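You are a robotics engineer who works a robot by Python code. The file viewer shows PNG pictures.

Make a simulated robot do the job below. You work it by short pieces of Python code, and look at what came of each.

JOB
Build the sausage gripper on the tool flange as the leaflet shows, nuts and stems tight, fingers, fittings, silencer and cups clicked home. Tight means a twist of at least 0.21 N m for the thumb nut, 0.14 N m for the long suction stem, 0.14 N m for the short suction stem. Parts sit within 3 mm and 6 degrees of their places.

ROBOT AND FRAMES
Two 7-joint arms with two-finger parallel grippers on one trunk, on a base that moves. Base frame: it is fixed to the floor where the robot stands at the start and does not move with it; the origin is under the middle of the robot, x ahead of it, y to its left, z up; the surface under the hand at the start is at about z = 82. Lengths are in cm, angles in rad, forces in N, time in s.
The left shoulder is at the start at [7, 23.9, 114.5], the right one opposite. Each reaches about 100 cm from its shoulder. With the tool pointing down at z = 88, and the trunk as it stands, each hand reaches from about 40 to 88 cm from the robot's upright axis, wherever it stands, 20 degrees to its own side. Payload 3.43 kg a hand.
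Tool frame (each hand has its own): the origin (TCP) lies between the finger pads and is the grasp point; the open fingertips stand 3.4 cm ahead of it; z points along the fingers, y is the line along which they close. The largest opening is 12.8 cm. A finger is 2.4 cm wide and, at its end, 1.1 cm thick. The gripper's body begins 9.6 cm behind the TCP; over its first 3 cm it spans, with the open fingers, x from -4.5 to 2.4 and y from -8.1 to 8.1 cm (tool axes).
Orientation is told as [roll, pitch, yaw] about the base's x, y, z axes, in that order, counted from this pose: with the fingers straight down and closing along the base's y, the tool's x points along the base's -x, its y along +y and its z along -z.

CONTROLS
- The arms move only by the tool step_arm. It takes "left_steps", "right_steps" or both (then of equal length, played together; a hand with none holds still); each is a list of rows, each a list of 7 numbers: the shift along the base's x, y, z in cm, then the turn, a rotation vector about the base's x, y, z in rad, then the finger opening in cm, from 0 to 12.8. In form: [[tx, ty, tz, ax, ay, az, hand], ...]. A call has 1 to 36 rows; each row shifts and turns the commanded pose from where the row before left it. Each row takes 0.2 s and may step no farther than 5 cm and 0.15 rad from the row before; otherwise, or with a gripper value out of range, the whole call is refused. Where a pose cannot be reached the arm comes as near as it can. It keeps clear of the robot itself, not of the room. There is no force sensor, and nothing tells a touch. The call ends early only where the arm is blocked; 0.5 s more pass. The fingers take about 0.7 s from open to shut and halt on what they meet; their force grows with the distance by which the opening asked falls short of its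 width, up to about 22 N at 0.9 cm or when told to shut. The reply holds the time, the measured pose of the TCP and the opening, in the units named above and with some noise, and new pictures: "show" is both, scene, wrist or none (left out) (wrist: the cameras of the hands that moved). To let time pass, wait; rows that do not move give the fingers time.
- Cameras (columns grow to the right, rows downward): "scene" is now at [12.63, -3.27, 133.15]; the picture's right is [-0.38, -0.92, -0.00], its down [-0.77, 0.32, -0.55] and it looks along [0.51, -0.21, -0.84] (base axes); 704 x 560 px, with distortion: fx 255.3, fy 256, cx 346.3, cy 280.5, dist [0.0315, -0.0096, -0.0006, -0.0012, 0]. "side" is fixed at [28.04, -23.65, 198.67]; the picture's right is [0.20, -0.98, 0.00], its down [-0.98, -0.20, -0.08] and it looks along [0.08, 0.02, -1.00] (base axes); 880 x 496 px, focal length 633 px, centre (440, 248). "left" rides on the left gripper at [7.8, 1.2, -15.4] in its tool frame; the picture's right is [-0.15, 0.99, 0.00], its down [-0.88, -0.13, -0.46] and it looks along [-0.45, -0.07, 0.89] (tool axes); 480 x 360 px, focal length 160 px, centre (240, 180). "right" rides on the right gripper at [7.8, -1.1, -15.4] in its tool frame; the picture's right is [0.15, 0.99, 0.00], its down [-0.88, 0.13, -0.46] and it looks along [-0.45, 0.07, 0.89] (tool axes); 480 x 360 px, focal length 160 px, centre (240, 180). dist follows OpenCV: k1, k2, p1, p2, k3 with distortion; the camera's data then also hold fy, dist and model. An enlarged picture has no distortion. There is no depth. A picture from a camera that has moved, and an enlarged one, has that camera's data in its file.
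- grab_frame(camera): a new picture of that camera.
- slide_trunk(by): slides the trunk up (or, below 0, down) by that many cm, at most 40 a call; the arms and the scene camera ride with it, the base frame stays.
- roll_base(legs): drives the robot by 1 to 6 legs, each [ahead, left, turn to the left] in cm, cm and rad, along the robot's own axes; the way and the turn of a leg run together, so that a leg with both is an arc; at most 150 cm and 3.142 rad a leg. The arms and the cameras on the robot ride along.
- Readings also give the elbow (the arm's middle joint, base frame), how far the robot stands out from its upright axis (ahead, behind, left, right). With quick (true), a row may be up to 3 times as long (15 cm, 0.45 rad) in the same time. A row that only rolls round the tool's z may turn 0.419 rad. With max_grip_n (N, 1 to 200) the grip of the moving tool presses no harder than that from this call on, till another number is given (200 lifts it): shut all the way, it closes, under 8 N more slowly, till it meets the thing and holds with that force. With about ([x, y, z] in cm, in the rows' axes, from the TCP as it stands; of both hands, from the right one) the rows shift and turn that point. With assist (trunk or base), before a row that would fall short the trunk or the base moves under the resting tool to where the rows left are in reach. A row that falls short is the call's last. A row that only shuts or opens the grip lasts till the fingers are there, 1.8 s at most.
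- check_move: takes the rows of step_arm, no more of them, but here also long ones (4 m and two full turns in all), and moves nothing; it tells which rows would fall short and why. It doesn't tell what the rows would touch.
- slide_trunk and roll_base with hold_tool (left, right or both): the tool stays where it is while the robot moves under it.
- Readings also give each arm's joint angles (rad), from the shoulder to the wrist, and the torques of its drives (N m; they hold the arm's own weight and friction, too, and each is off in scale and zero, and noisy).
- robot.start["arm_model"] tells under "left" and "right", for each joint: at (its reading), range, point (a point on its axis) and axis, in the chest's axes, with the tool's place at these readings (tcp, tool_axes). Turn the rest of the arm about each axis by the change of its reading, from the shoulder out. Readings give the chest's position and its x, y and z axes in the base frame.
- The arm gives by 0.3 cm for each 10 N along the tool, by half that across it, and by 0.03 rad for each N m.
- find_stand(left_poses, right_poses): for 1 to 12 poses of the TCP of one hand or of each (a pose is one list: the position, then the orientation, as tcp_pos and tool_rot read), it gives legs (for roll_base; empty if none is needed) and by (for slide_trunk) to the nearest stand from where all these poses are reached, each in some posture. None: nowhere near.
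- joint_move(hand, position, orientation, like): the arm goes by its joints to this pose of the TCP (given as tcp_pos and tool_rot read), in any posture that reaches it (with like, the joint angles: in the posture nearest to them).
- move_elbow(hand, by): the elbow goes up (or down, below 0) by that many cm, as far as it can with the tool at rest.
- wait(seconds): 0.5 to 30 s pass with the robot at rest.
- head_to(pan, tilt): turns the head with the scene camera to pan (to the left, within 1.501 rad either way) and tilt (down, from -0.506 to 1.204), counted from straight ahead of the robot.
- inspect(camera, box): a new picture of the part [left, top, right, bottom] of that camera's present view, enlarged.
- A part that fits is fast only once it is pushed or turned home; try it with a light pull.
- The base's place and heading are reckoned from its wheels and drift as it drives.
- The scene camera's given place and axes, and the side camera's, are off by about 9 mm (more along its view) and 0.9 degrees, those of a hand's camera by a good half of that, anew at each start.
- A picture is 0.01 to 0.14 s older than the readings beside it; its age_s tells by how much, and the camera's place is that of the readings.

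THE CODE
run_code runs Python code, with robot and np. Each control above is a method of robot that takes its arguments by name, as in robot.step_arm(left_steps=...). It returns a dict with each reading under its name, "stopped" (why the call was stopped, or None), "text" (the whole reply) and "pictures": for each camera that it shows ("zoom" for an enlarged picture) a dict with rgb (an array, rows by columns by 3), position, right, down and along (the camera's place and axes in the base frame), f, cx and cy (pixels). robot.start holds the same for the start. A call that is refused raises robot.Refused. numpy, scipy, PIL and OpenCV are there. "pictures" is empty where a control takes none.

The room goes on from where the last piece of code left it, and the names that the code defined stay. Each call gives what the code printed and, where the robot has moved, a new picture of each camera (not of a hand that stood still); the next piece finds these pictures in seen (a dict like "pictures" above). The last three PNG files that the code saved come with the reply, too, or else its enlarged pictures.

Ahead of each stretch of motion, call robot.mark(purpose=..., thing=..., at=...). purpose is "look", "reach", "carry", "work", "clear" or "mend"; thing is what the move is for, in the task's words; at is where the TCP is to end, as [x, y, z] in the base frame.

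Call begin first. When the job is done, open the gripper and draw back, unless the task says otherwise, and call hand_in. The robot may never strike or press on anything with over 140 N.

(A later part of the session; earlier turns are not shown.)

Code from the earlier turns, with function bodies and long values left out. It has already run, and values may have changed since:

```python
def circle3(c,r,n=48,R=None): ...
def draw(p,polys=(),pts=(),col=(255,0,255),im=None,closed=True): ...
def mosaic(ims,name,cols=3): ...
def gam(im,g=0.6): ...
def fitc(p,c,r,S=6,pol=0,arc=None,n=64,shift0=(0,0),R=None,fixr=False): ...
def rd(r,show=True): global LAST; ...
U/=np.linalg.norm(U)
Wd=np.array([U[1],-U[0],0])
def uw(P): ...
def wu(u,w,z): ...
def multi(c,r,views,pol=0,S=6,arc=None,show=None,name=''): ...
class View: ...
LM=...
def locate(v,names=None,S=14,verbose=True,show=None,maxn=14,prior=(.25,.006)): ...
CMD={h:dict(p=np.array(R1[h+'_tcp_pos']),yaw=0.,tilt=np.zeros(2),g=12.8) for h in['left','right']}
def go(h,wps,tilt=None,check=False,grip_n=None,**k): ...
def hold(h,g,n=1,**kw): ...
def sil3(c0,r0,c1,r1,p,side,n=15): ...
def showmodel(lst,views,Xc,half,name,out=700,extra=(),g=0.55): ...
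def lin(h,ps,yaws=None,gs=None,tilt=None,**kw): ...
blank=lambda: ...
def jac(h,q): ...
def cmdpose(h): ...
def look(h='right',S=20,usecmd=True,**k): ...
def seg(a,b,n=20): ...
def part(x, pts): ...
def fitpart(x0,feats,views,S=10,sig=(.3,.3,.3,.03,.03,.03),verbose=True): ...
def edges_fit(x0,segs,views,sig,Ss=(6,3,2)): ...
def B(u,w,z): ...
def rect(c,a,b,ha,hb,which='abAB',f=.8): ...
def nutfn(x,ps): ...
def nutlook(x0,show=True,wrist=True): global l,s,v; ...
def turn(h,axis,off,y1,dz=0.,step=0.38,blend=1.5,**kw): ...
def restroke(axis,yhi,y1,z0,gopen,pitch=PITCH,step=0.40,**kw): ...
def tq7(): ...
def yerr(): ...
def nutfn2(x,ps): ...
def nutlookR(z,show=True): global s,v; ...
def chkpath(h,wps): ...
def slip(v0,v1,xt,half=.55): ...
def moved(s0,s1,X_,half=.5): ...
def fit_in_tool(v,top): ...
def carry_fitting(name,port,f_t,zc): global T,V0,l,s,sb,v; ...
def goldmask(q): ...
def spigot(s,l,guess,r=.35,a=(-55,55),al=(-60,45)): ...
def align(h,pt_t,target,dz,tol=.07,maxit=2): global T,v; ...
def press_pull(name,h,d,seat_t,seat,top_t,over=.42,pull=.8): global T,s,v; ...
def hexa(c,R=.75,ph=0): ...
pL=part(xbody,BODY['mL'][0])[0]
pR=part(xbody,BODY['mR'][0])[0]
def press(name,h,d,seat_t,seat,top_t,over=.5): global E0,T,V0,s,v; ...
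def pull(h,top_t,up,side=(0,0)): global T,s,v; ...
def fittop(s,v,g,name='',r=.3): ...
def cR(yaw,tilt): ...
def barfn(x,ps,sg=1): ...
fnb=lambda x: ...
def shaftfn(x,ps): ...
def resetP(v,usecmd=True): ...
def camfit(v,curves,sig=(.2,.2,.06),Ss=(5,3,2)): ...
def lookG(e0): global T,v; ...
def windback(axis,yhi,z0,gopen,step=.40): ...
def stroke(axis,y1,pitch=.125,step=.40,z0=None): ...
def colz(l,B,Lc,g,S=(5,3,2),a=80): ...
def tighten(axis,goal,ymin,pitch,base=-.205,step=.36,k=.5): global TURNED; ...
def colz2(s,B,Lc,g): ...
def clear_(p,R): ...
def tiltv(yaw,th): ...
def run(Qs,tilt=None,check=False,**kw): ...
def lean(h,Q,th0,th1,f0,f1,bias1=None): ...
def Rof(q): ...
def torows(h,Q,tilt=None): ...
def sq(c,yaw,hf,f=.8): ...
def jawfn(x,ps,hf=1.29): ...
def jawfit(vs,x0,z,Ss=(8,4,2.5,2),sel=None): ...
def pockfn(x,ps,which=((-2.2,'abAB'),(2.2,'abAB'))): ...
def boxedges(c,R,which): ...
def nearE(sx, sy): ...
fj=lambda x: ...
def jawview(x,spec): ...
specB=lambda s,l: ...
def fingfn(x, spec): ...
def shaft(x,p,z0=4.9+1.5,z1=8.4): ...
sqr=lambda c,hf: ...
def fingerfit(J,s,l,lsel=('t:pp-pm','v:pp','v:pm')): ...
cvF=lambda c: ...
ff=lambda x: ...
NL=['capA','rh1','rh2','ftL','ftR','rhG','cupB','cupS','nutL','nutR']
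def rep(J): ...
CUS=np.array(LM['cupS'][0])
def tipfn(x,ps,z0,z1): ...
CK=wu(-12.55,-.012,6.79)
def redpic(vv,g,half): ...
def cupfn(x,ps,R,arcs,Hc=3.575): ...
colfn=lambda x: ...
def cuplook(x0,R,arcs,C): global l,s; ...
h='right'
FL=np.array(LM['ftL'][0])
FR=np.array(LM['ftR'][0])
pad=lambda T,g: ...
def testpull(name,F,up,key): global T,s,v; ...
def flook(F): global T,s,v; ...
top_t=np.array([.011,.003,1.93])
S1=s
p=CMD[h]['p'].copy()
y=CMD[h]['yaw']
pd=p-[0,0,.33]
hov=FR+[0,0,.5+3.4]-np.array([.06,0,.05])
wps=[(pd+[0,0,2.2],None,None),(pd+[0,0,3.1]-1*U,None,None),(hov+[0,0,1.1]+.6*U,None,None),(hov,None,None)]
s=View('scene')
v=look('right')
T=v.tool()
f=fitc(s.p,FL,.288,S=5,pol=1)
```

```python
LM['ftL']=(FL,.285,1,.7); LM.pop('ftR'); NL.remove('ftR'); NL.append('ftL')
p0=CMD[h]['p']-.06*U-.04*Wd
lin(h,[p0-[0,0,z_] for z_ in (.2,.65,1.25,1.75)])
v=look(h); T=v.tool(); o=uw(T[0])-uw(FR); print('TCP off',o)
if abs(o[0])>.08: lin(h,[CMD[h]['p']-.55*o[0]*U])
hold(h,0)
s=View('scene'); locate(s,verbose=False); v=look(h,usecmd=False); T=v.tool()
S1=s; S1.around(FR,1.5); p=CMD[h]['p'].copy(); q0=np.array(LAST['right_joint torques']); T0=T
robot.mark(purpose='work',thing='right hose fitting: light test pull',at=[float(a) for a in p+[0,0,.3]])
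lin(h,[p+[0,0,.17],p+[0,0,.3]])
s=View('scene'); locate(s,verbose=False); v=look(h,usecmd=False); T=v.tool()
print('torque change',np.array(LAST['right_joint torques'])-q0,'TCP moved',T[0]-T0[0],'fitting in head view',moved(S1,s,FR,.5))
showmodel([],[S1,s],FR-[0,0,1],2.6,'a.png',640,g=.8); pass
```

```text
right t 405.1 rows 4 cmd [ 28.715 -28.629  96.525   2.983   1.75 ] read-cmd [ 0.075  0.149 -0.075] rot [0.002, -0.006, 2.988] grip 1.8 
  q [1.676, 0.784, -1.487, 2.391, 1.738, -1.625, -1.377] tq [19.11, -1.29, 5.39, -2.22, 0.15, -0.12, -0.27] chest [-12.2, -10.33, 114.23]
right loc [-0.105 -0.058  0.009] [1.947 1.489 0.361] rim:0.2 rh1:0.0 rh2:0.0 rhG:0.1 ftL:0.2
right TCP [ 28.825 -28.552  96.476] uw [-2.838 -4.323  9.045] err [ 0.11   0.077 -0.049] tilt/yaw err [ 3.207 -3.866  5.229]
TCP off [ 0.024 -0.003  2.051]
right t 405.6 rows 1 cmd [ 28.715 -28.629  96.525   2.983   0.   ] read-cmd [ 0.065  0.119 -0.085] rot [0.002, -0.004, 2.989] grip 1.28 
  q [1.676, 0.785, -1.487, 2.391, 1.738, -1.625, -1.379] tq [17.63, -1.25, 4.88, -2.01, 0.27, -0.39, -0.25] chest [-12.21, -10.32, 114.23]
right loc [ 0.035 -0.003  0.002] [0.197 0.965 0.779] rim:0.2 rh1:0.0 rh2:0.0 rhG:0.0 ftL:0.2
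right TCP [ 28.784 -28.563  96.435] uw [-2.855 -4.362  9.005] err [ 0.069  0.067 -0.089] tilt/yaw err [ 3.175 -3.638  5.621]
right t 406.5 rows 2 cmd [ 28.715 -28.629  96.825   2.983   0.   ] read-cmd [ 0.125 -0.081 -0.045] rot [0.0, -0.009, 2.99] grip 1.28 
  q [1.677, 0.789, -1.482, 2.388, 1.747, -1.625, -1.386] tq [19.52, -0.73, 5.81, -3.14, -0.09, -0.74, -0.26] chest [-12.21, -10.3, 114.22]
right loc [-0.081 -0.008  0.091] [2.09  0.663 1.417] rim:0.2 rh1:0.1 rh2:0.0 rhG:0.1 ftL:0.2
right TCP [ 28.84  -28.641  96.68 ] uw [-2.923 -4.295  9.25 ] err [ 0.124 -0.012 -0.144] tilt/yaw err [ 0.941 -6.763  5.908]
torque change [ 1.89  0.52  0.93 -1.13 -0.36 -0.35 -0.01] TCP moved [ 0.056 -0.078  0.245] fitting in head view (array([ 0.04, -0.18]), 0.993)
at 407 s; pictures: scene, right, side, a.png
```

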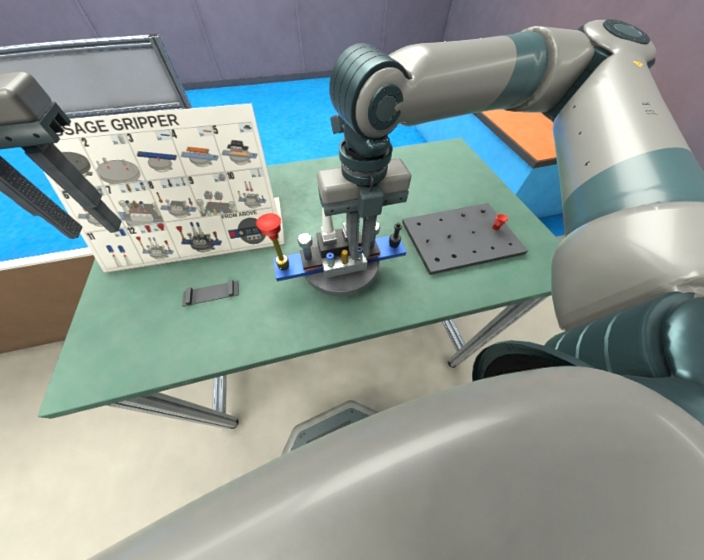

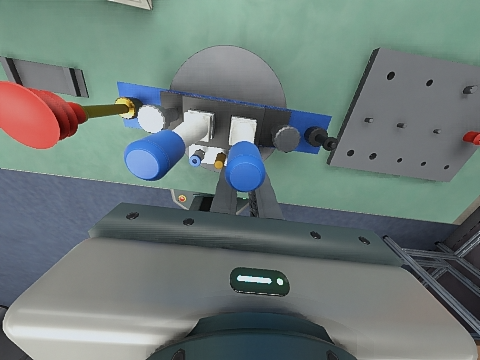

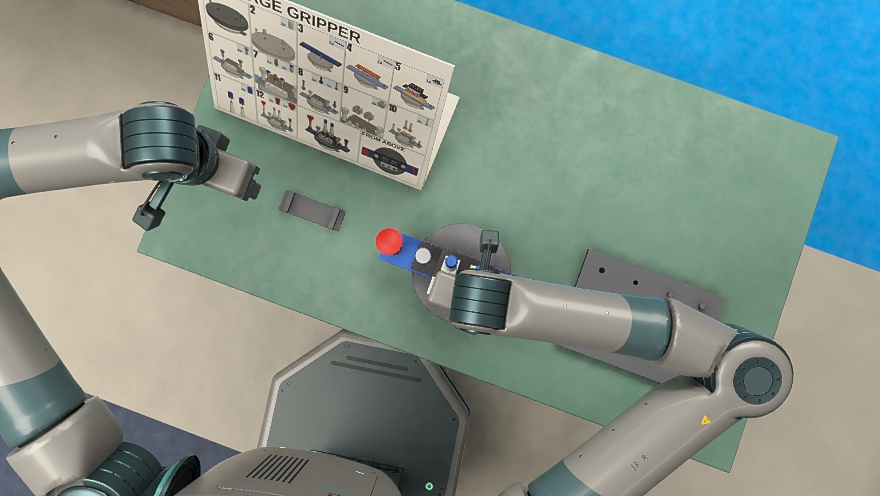

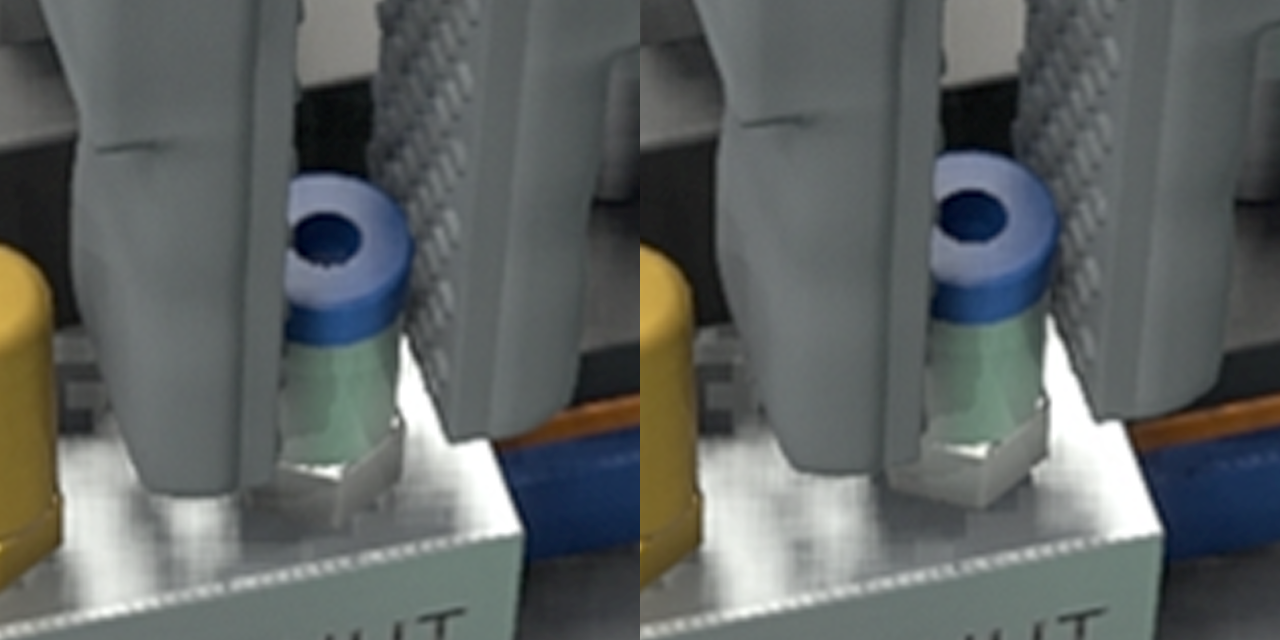

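```python
print(CMD)
print(FR,uw(FR),pR,uw(pR))
print(LAST.keys() if hasattr(LAST,'keys') else LAST)
```

```text
{'left': {'p': array([ 39.223,   9.117, 108.431]), 'yaw': np.float64(-0.1584707557623335), 'tilt': array([ 0.   , -0.002]), 'g': np.float64(4.0)}, 'right': {'p': array([ 28.715, -28.629,  96.825]), 'yaw': np.float64(2.9831218978274596), 'tilt': array([-0.003, -0.002]), 'g': np.float64(0.0)}}
[ 28.824 -28.576  94.425] [-2.862 -4.32   6.994] [ 28.825 -28.568  91.598] [-2.854 -4.32   4.167]
dict_keys(['stopped', 'text', 'time', 'left_tcp_pos', 'left_tool_rot', 'left_grip_width', 'left_joint angles', 'left_joint torques', 'left_elbow', 'right_tcp_pos', 'right_tool_rot', 'right_grip_width', 'right_joint angles', 'right_joint torques', 'right_elbow', "right joints allow a turn about the tool's z of", 'trunk travel left (down, up)', 'robot x, y, heading', 'stands out', 'chest position', 'chest axes', 'head pan, tilt', 'pictures'])
at 407 s; pictures: none, as the robot has not moved
```

```python
s=View('scene'); locate(s,verbose=False); v=look('right',usecmd=False,verbose=False); T=v.tool()
print(LAST['right_joint torques'])
a=s.crop(FR-[0,0,1.2],3.2,700); a['rgb']=gam(a['rgb'],.55)
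mosaic([draw(a,[circle3(FR,.7,40)],col=(0,255,0))],'a.png')
```

```text
right TCP [ 28.839 -28.641  96.68 ] uw [-2.923 -4.295  9.249] err [ 0.124 -0.011 -0.145] tilt/yaw err [ 0.967 -6.744  5.918]
[19.52, -0.73, 5.81, -3.14, -0.09, -0.74, -0.26]
at 407 s; pictures: a.png
```

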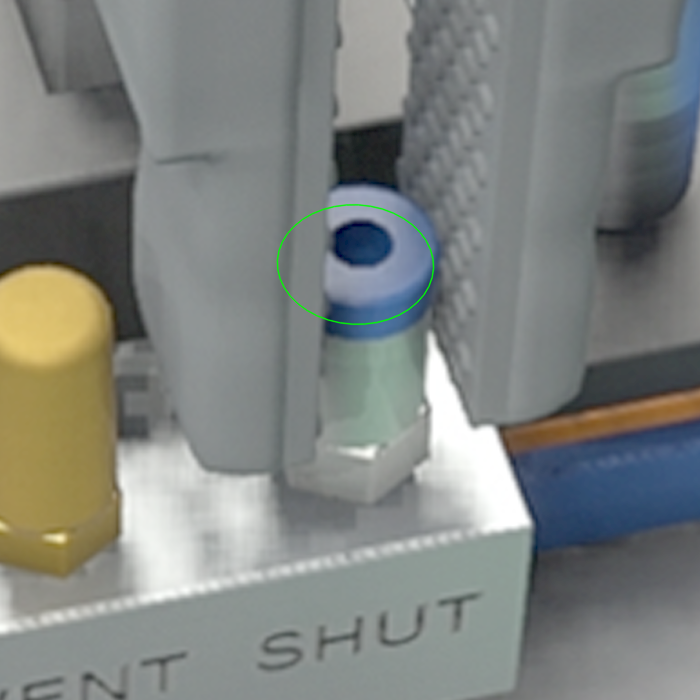

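```python
h='right'
p=CMD[h]['p'].copy(); zs0=96.525
robot.mark(purpose='mend',thing='push-in fitting (SHUT port)',at=[float(p[0]),float(p[1]),zs0+1.4])
r=lin(h,[np.r_[p[:2],zs0+z] for z in (.8,1.6,2.6,3.4,3.7,3.4,2.6,1.9,1.4)])
s=View('scene'); locate(s,verbose=False); v=look('right',usecmd=False,verbose=False); T=v.tool()
top_t=np.array([0,0,2.01])
g=T[0]+T[1]@top_t
s.around(FR,3.2)
f=fitc(s.p,g,.3,S=8,pol=1); print(f['sh'],f['r'],f['q'])
a=s.crop(FR-[0,0,.6],3.2,800); a['rgb']=gam(a['rgb'],.55)
mosaic([draw(a,[circle3(FR+[0,0,g[2]-FR[2]],.3,40),circle3(pR,.45,40)],col=(0,255,0))],'a.png')
print(uw(g),uw(FR))
```

```text
right t 409.5 rows 9 cmd [ 28.715 -28.629  97.925   2.983   0.   ] read-cmd [-0.045  0.089 -0.135] rot [0.002, -0.007, 2.99] grip 1.28 
  q [1.691, 0.778, -1.463, 2.382, 1.773, -1.642, -1.375] tq [18.83, -2.26, 5.5, -3.13, 0.05, -0.2, -0.21] chest [-12.2, -10.33, 114.23]
right TCP [ 28.773 -28.472  97.773] uw [-2.767 -4.387 10.343] err [ 0.058  0.158 -0.152] tilt/yaw err [ 3.328 -5.308  5.563]
[-0.592 -0.372] 0.28036719871274524 1.0
[-2.773 -4.397  8.333] [-2.862 -4.32   6.994]
at 410 s; pictures: scene, right, side, a.png
```

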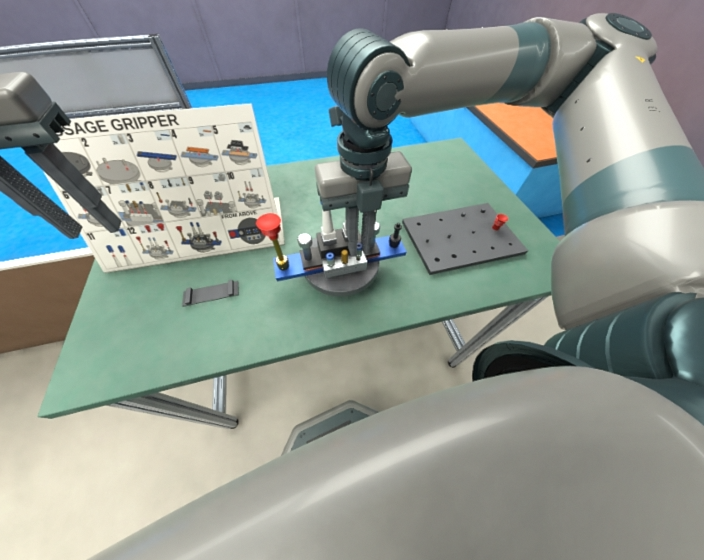

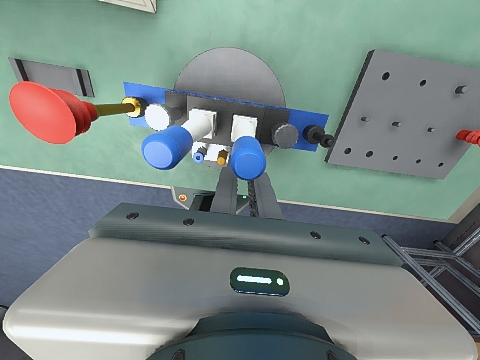

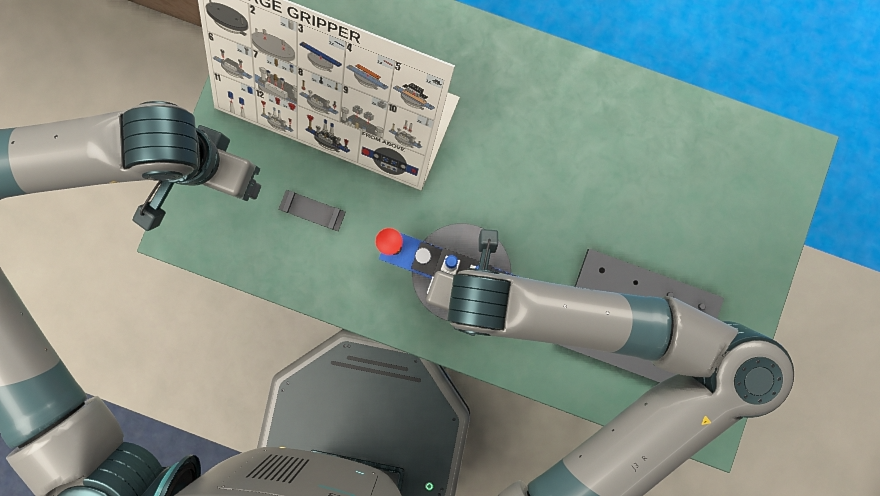

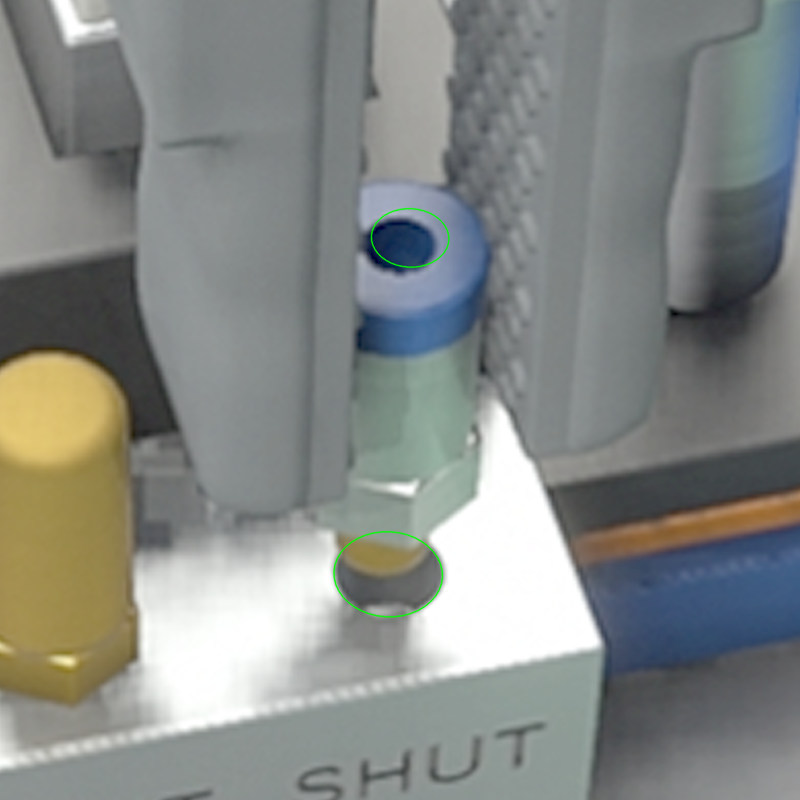

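```python
p=CMD[h]['p']+(-.06*U+.05*Wd)
robot.mark(purpose='mend',thing='push-in fitting (SHUT port)',at=[float(p[0]),float(p[1]),zs0+.3])
r=lin(h,[np.r_[p[:2],zs0+z] for z in (1.25,1.0,.75,.5,.3)])
s=View('scene'); locate(s,verbose=False); v=look('right',usecmd=False,verbose=False); T=v.tool()
g=T[0]+T[1]@top_t; s.around(FR,3.2)
f=fitc(s.p,g,.3,S=8,pol=1); print(f['sh'],f['r'],f['q'], uw(g)-uw(FR))
a=s.crop(FR-[0,0,.6],3.2,800); a['rgb']=gam(a['rgb'],.55)
mosaic([draw(a,[circle3(FR+[0,0,g[2]-FR[2]],.3,40)],col=(0,255,0))],'a.png')
```

```text
right t 410.9 rows 5 cmd [ 28.755 -28.696  96.825   2.983   0.   ] read-cmd [ 0.065  0.206 -0.015] rot [0.002, -0.007, 2.99] grip 1.28 
  q [1.672, 0.787, -1.471, 2.388, 1.747, -1.635, -1.381] tq [18.3, -1.04, 5.15, -2.45, -0.03, -0.34, -0.26] chest [-12.21, -10.33, 114.23]
right TCP [ 28.813 -28.612  96.853] uw [-2.899 -4.325  9.422] err [0.058 0.085 0.028] tilt/yaw err [ 2.884 -4.964  5.834]
[-0.146 -0.865] 0.2814077540031297 1.0 [-0.043 -0.015  0.418]
at 411 s; pictures: scene, right, side, a.png
```

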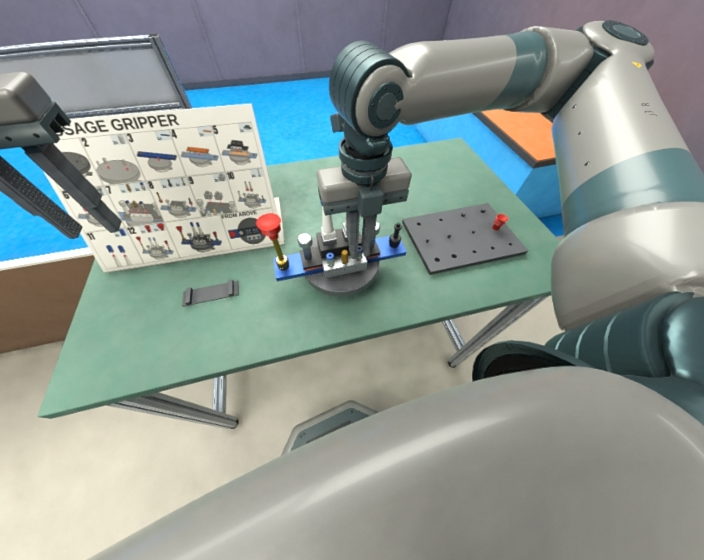

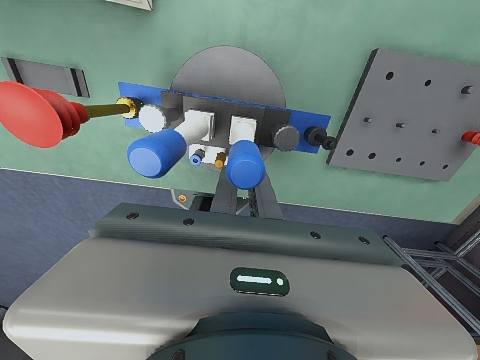

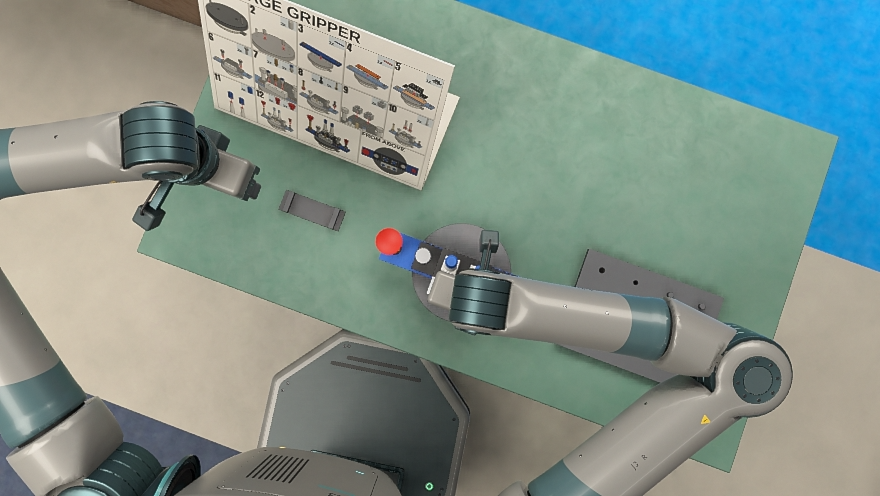

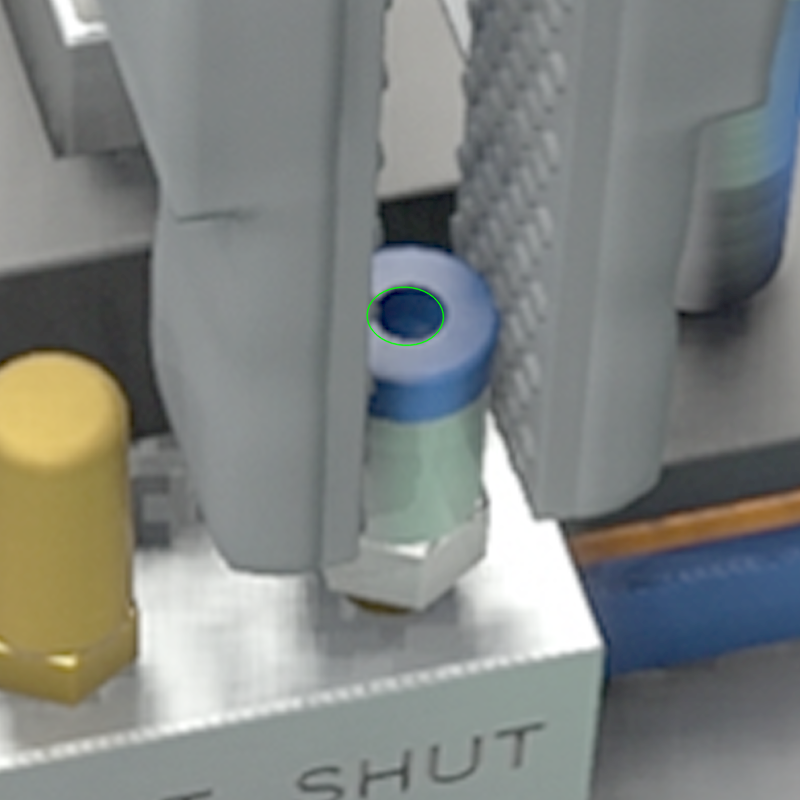

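```python
p=CMD[h]['p'].copy(); V0=v; E0=v.err[2]
robot.mark(purpose='work',thing='push-in fitting (SHUT port)',at=[float(p[0]),float(p[1]),96.43])
r=lin(h,[p-[0,0,z] for z in (.15,.45,.75,1.0,1.15)])
s=View('scene'); locate(s,verbose=False); v=look('right',usecmd=False,verbose=False); T=v.tool()
g=T[0]+T[1]@top_t; s.around(FR,3.2)
f=fitc(s.p,FR,.3,S=8,pol=1); print('top vs seat px',f['sh'],f['r'],f['q'], uw(g)-uw(FR),'push',v.err[2]-E0)
a=s.crop(FR-[0,0,.6],3.2,800); a['rgb']=gam(a['rgb'],.55)
mosaic([draw(a,[circle3(FR,.3,40)],col=(0,255,0))],'a.png')
```

```text
right t 412.3 rows 5 cmd [ 28.755 -28.696  95.675   2.983   0.   ] read-cmd [-0.115  0.076  0.675] rot [0.0, -0.003, 2.99] grip 1.32 
  q [1.658, 0.787, -1.477, 2.388, 1.73, -1.632, -1.382] tq [12.92, -1.59, 0.67, -2.66, -0.79, -0.29, -0.27] chest [-12.38, -10.06, 114.33]
right TCP [ 28.797 -28.569  96.339] uw [-2.859 -4.348  8.909] err [0.042 0.127 0.664] tilt/yaw err [ 1.623 -2.095  5.752]
top vs seat px [ 0.219 -0.151] 0.2779746674007331 1.0 [-0.001 -0.032 -0.095] push 0.6365778633111603
at 412 s; pictures: scene, right, side, a.png
```

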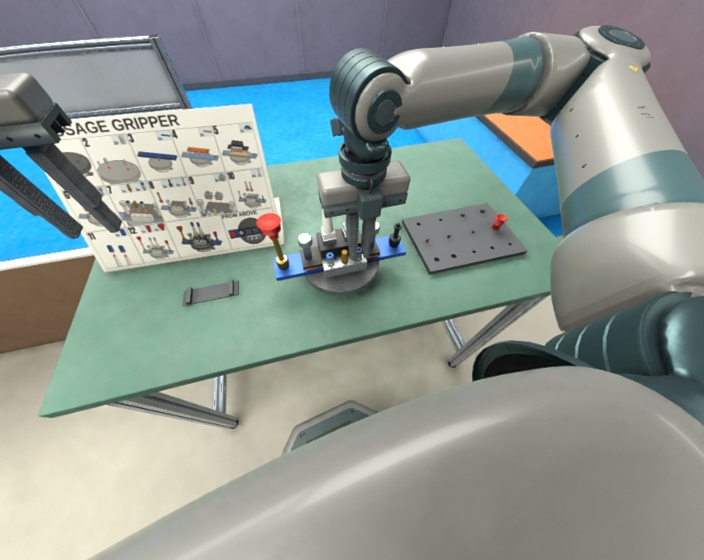

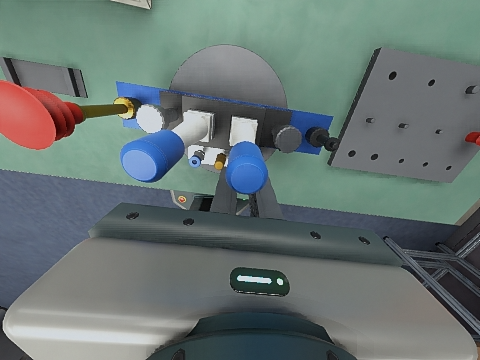

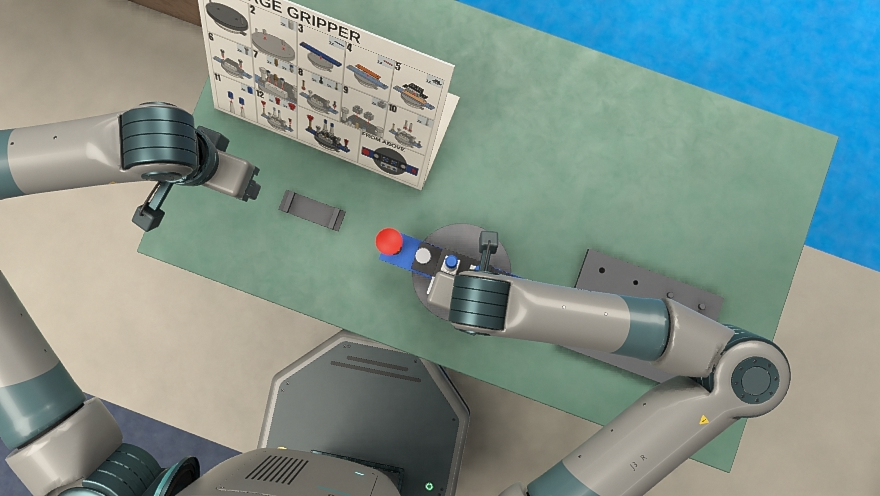

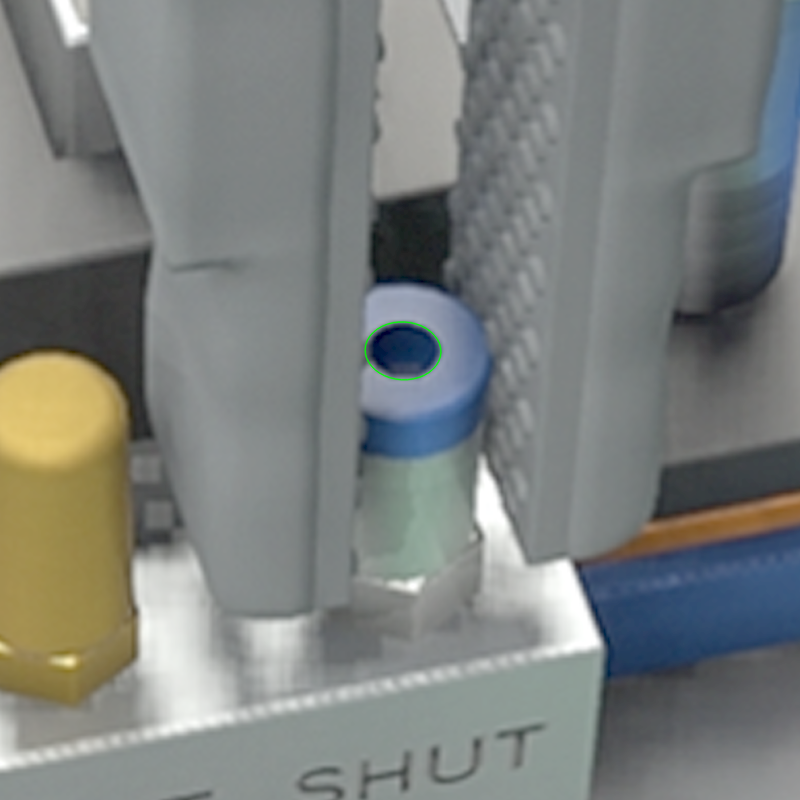

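```python
p=CMD[h]['p'].copy(); S1=s; T1=T
robot.mark(purpose='work',thing='push-in fitting (SHUT port)',at=[float(p[0]),float(p[1]),96.5])
r=lin(h,[p+[0,0,z] for z in (.4,.75,.97)])
s=View('scene'); locate(s,verbose=False); v=look('right',usecmd=False,verbose=False); T=v.tool()
s.around(FR,3.2)
f=fitc(s.p,FR,.3,S=8,pol=1); print('top vs seat px',f['sh'],f['r'],f['q'],'TCP rose',T[0]-T1[0],'moved',moved(S1,s,FR+[0,0,0],.4))
a=s.crop(FR-[0,0,.6],3.2,800); a['rgb']=gam(a['rgb'],.55)
mosaic([draw(a,[circle3(FR,.3,40)],col=(0,255,0))],'a.png')
```

```text
right t 413.3 rows 3 cmd [ 28.755 -28.696  96.645   2.983   0.   ] read-cmd [-0.105  0.076 -0.305] rot [0.001, -0.006, 2.988] grip 1.31 
  q [1.662, 0.787, -1.473, 2.393, 1.735, -1.632, -1.377] tq [21.63, -1.76, 7.21, -3.22, 0.25, -0.63, -0.23] chest [-12.36, -10.32, 114.17]
right TCP [ 28.812 -28.575  96.289] uw [-2.862 -4.333  8.858] err [ 0.056  0.122 -0.356] tilt/yaw err [ 1.325 -5.26   5.74 ]
top vs seat px [ 0.168 -0.097] 0.27872680873912364 1.0 TCP rose [ 0.015 -0.005 -0.051] moved (array([0., 0.]), 0.995)
at 413 s; pictures: scene, side, a.png
```

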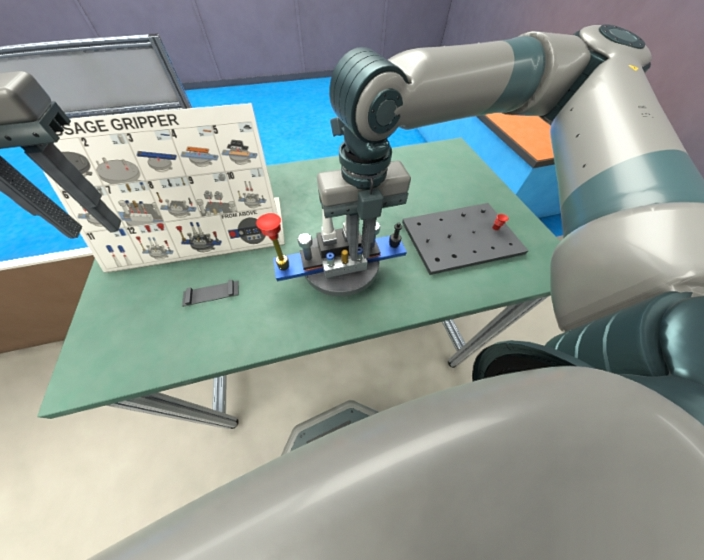

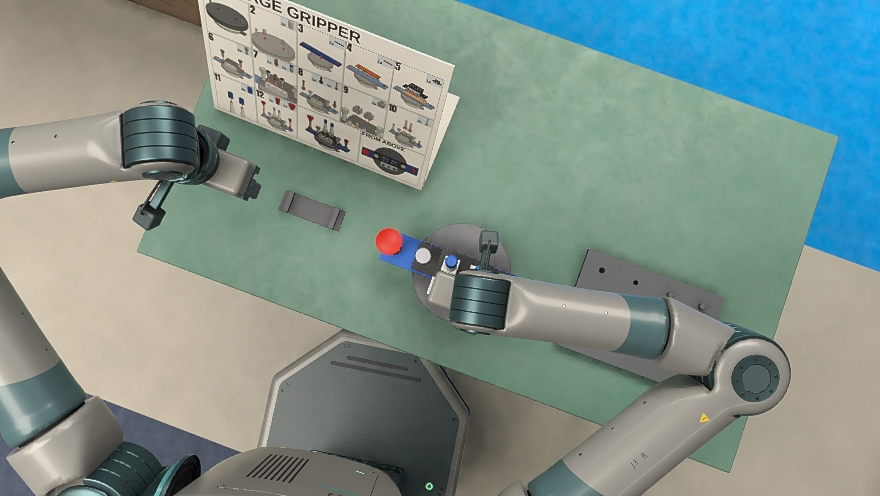

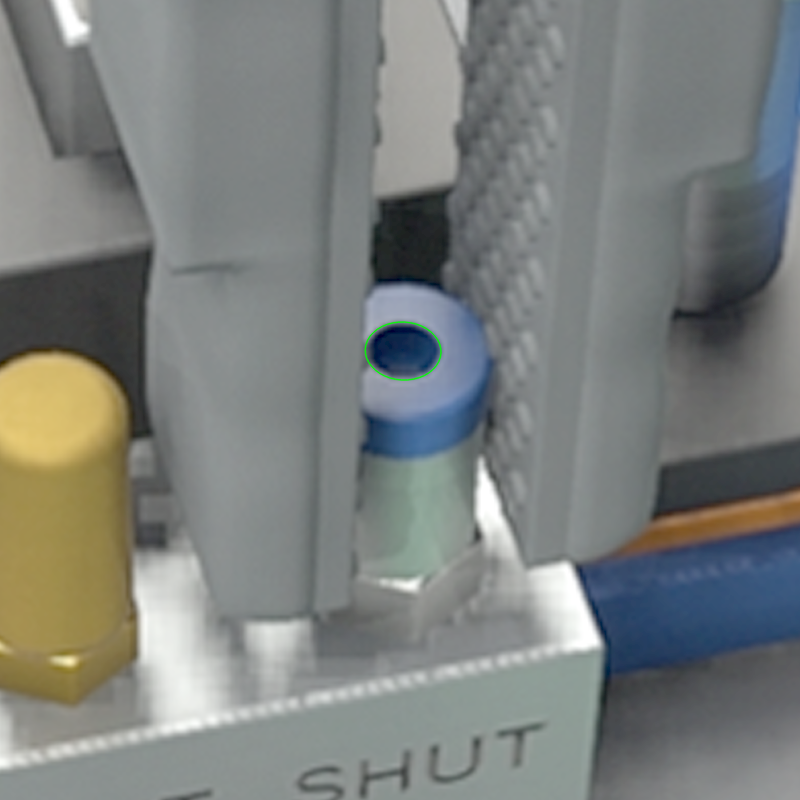

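```python
print(CUS,uw(CUS),CK,uw(CK), LM['cupS'] if 'cupS' in LM else None, 'cupS' in NL)
s.around(CUS,2.5)
f=fitc(s.p,CUS,1.39,S=6); print(f['sh'],f['r'],f['q'])
a=s.crop(CUS-[0,0,1.5],4,600); a['rgb']=gam(a['rgb'],.6)
b=s.crop(CK,3,600); b['rgb']=gam(b['rgb'],.5)
mosaic([draw(a,[circle3(CUS,1.39,40)],col=(0,255,0)),draw(b,[circle3(CK,.6,40)],col=(0,255,0))],'a.png')
p=CMD[h]['p'].copy(); u0=uw(p)
Hs=CUS+[0,0,4.6]
wps=[(wu(u0[0],u0[1],12.6),None,None),(wu(-15,-4.6,12.6),None,None),(Hs+[0,0,2.5],2.45,3.8),(Hs,2.45,3.8)]
go(h,wps,check=True,rb=[.8,5,2.5])
```

```text
[ 29.726 -69.37   86.905] [-43.002   3.008  -0.525] [ 31.549 -38.823  94.221] [-12.55   -0.012   6.79 ] (array([ 29.726, -69.37 ,  86.905]), 1.39, 0, 1.0) True
[ 0.535 -0.6  ] 1.3942311832903023 0.96875
right 15 rows: every row is in reach
at 413 s; pictures: scene, side, a.png
```

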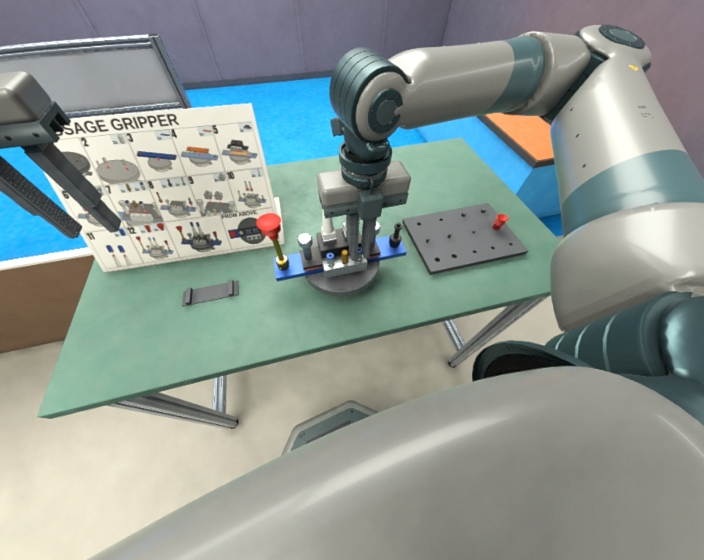

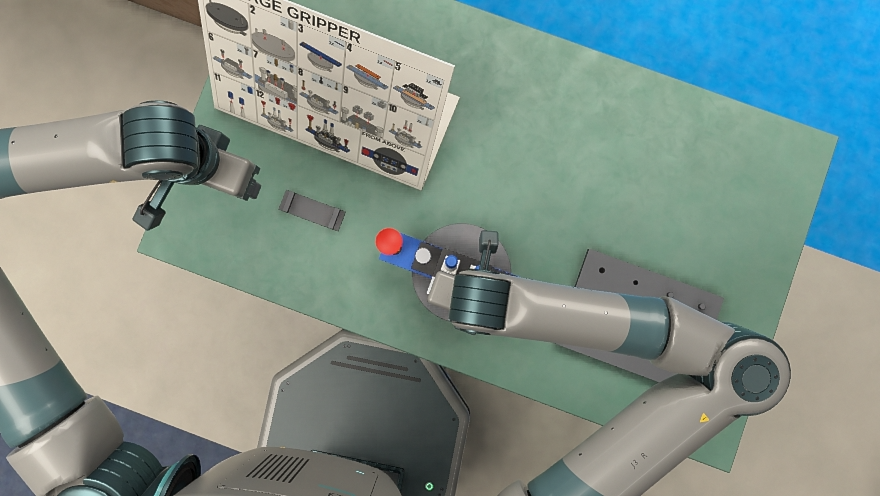

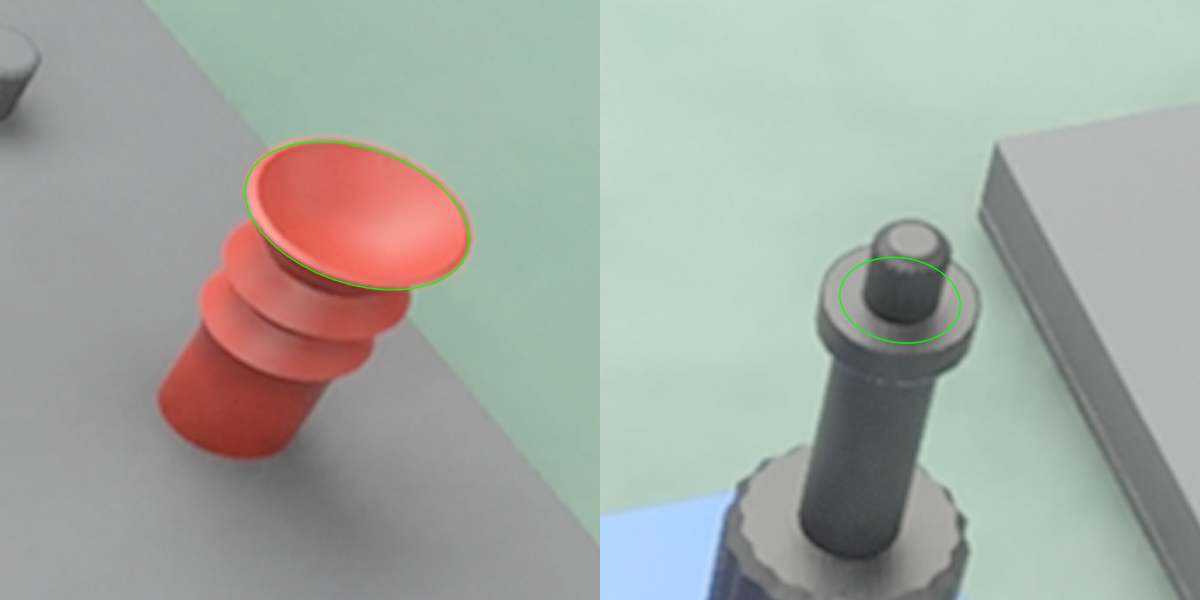

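```python
p=CMD[h]['p'].copy(); y0=CMD[h]['yaw']; u0=uw(p)
robot.mark(purpose='clear',thing='push-in fitting (SHUT port)',at=[float(a) for a in p+[0,0,2.4]])
r=lin(h,[p-[0,0,.35],p-[0,0,.35],p-[0,0,.35],p+[0,0,.2],p+[0,0,1.1],p+[0,0,2.4]],gs=[0,1.75,1.75,1.75,1.75,1.75])
robot.mark(purpose='reach',thing='small suction cup',at=[float(a) for a in CUS+[0,0,2.1]])
wps=[(wu(u0[0],u0[1]-.2,13.0),None,None),(wu(-15,-4.7,13.0),None,None),(Hs+[0,0,2.5],2.45,3.8),(Hs,2.45,3.8)]
r=go(h,wps,rb=[1.,5,2.5])
s=View('scene'); locate(s,verbose=False); v=look(h,usecmd=False,verbose=False); T=v.tool()
for vv in (s,v): vv.around(CUS,2.5)
sh=[]; c_,r_=multi(CUS,1.39,[s.p,v.p],0,6,show=sh,name='cupS'); print('in tool',(c_-T[0])@T[1])
s.around(FR,3.2); f=fitc(s.p,FR,.3,S=8,pol=1); print('fitting top vs seat px',f['sh'],f['r'],f['q'])
a=v.crop(CUS,4,600); b=s.crop(wu(0,-4.3,5.5),5,600); b['rgb']=gam(b['rgb'],.6)
mosaic([draw(a,[circle3(c_,r_,40)],col=(0,255,0)),draw(b,[circle3(FR,.3,40)],col=(0,255,0))],'a.png')
```

```text
right t 415.3 rows 6 cmd [ 28.755 -28.696  99.045   2.983   1.75 ] read-cmd [-0.155  0.076 -0.175] rot [0.0, -0.001, 2.988] grip 1.8 
  q [1.712, 0.784, -1.454, 2.381, 1.796, -1.646, -1.379] tq [18.08, -1.92, 5.41, -3.32, 0.0, -0.26, -0.28] chest [-12.2, -10.24, 114.43]
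right t 419.1 rows 14 cmd [ 29.726 -69.37   91.505   2.45    3.8  ] read-cmd [-0.146  0.03   0.015] rot [0.0, -0.004, 2.454] grip 3.8 
  q [1.48, 1.593, -1.456, 1.923, 1.583, -1.593, -2.126] tq [9.44, 0.64, 7.27, -1.18, 0.19, -0.23, -0.2] chest [-12.42, -10.39, 114.28]
right TCP [ 29.673 -69.395  91.397] uw [-43.036   2.96    3.966] err [-0.053 -0.025 -0.108] tilt/yaw err [-0.161 -3.001  6.333]
cupS [ 29.726 -69.379  86.934] r 1.390 [[-0.2, -0.0], [0.3, 0.1]] [-43.011   3.009  -0.497]
in tool [ 0.044 -0.046  4.463]
fitting top vs seat px [ 0.063 -0.038] 0.2845576224138665 1.0
at 419 s; pictures: scene, right, side, a.png
```

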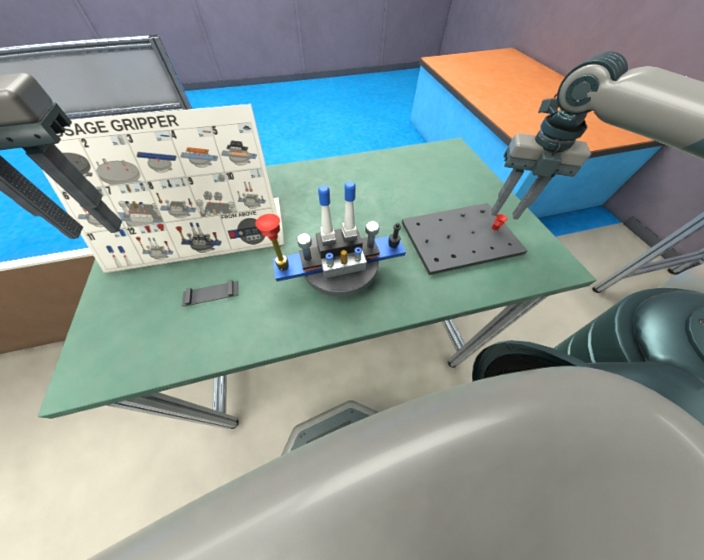

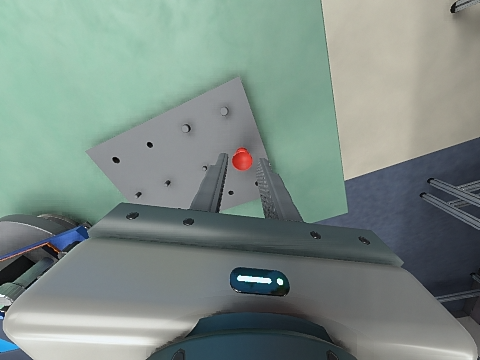

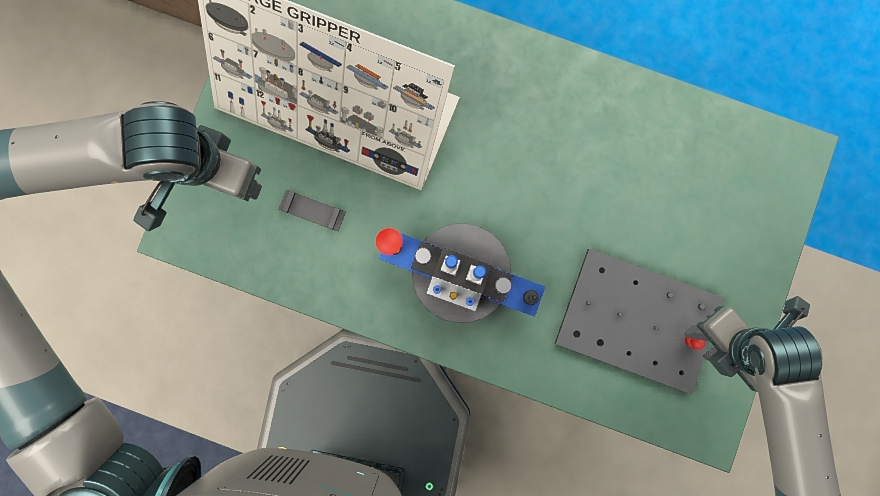

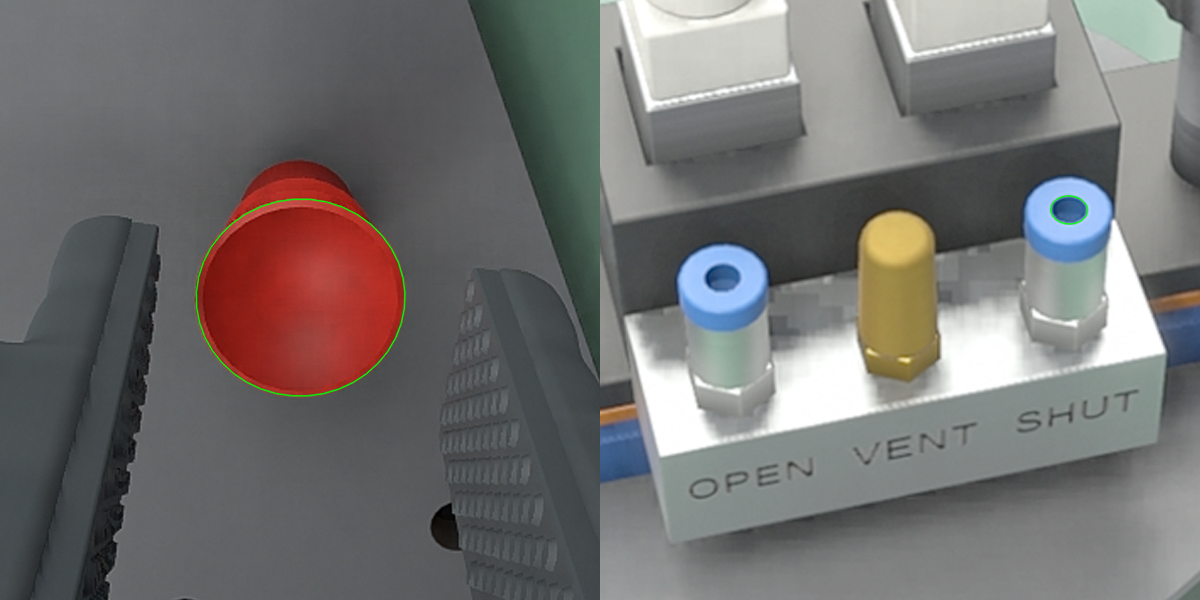

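```python
CUS=c_.copy()
d=(c_-T[0]); d[2]=0
p=CMD[h]['p']+.6*d
LM.pop('cupS',None); NL=[n for n in NL if n!='cupS'] if isinstance(NL,list) else type(NL)(n for n in NL if n!='cupS')
r=lin(h,[p-[0,0,z] for z in (.8,1.7,2.2,2.4,2.4,2.4)],gs=[3.8,3.8,3.8,3.8,0,0])
s=View('scene'); locate(s,verbose=False); v=look(h,usecmd=False,verbose=False); T=v.tool()
for vv in (s,v): vv.around(CUS,2.5)
sh=[]; c_,r_=multi(CUS,1.39,[s.p,v.p],0,6,show=sh,name='cupS'); top_t=(c_-T[0])@T[1]; print('in tool',top_t)
a=v.crop(CUS,3.5,600); b=s.crop(CUS-[0,0,1.2],4,600); b['rgb']=gam(b['rgb'],.6)
mosaic([draw(a,[circle3(c_,r_,40)],col=(0,255,0)),draw(b,[circle3(c_,r_,40)],col=(0,255,0))],'a.png')
```

```text
right t 420.9 rows 6 cmd [ 29.758 -69.36   89.105   2.45    0.   ] read-cmd [-0.128  0.08   0.055] rot [-0.001, 0.003, 2.455] grip 2.61 
  q [1.442, 1.592, -1.48, 1.927, 1.557, -1.527, -2.122] tq [8.86, 1.46, 6.88, -1.29, 0.19, -0.1, -0.27] chest [-12.43, -10.38, 114.28]
right too few landmarks ['rhG']
right TCP [ 29.63 -69.28  89.16] uw [-42.928   2.899   1.729] err [-0.128  0.08   0.055] tilt/yaw err [-1.  3.  5.]
cupS [ 29.699 -69.239  87.023] r 1.395 [[1.5, 0.3], [-2.7, -1.2]] [-42.878   2.961  -0.408]
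in tool [ 0.021 -0.073  2.137]
at 421 s; pictures: scene, right, side, a.png
```

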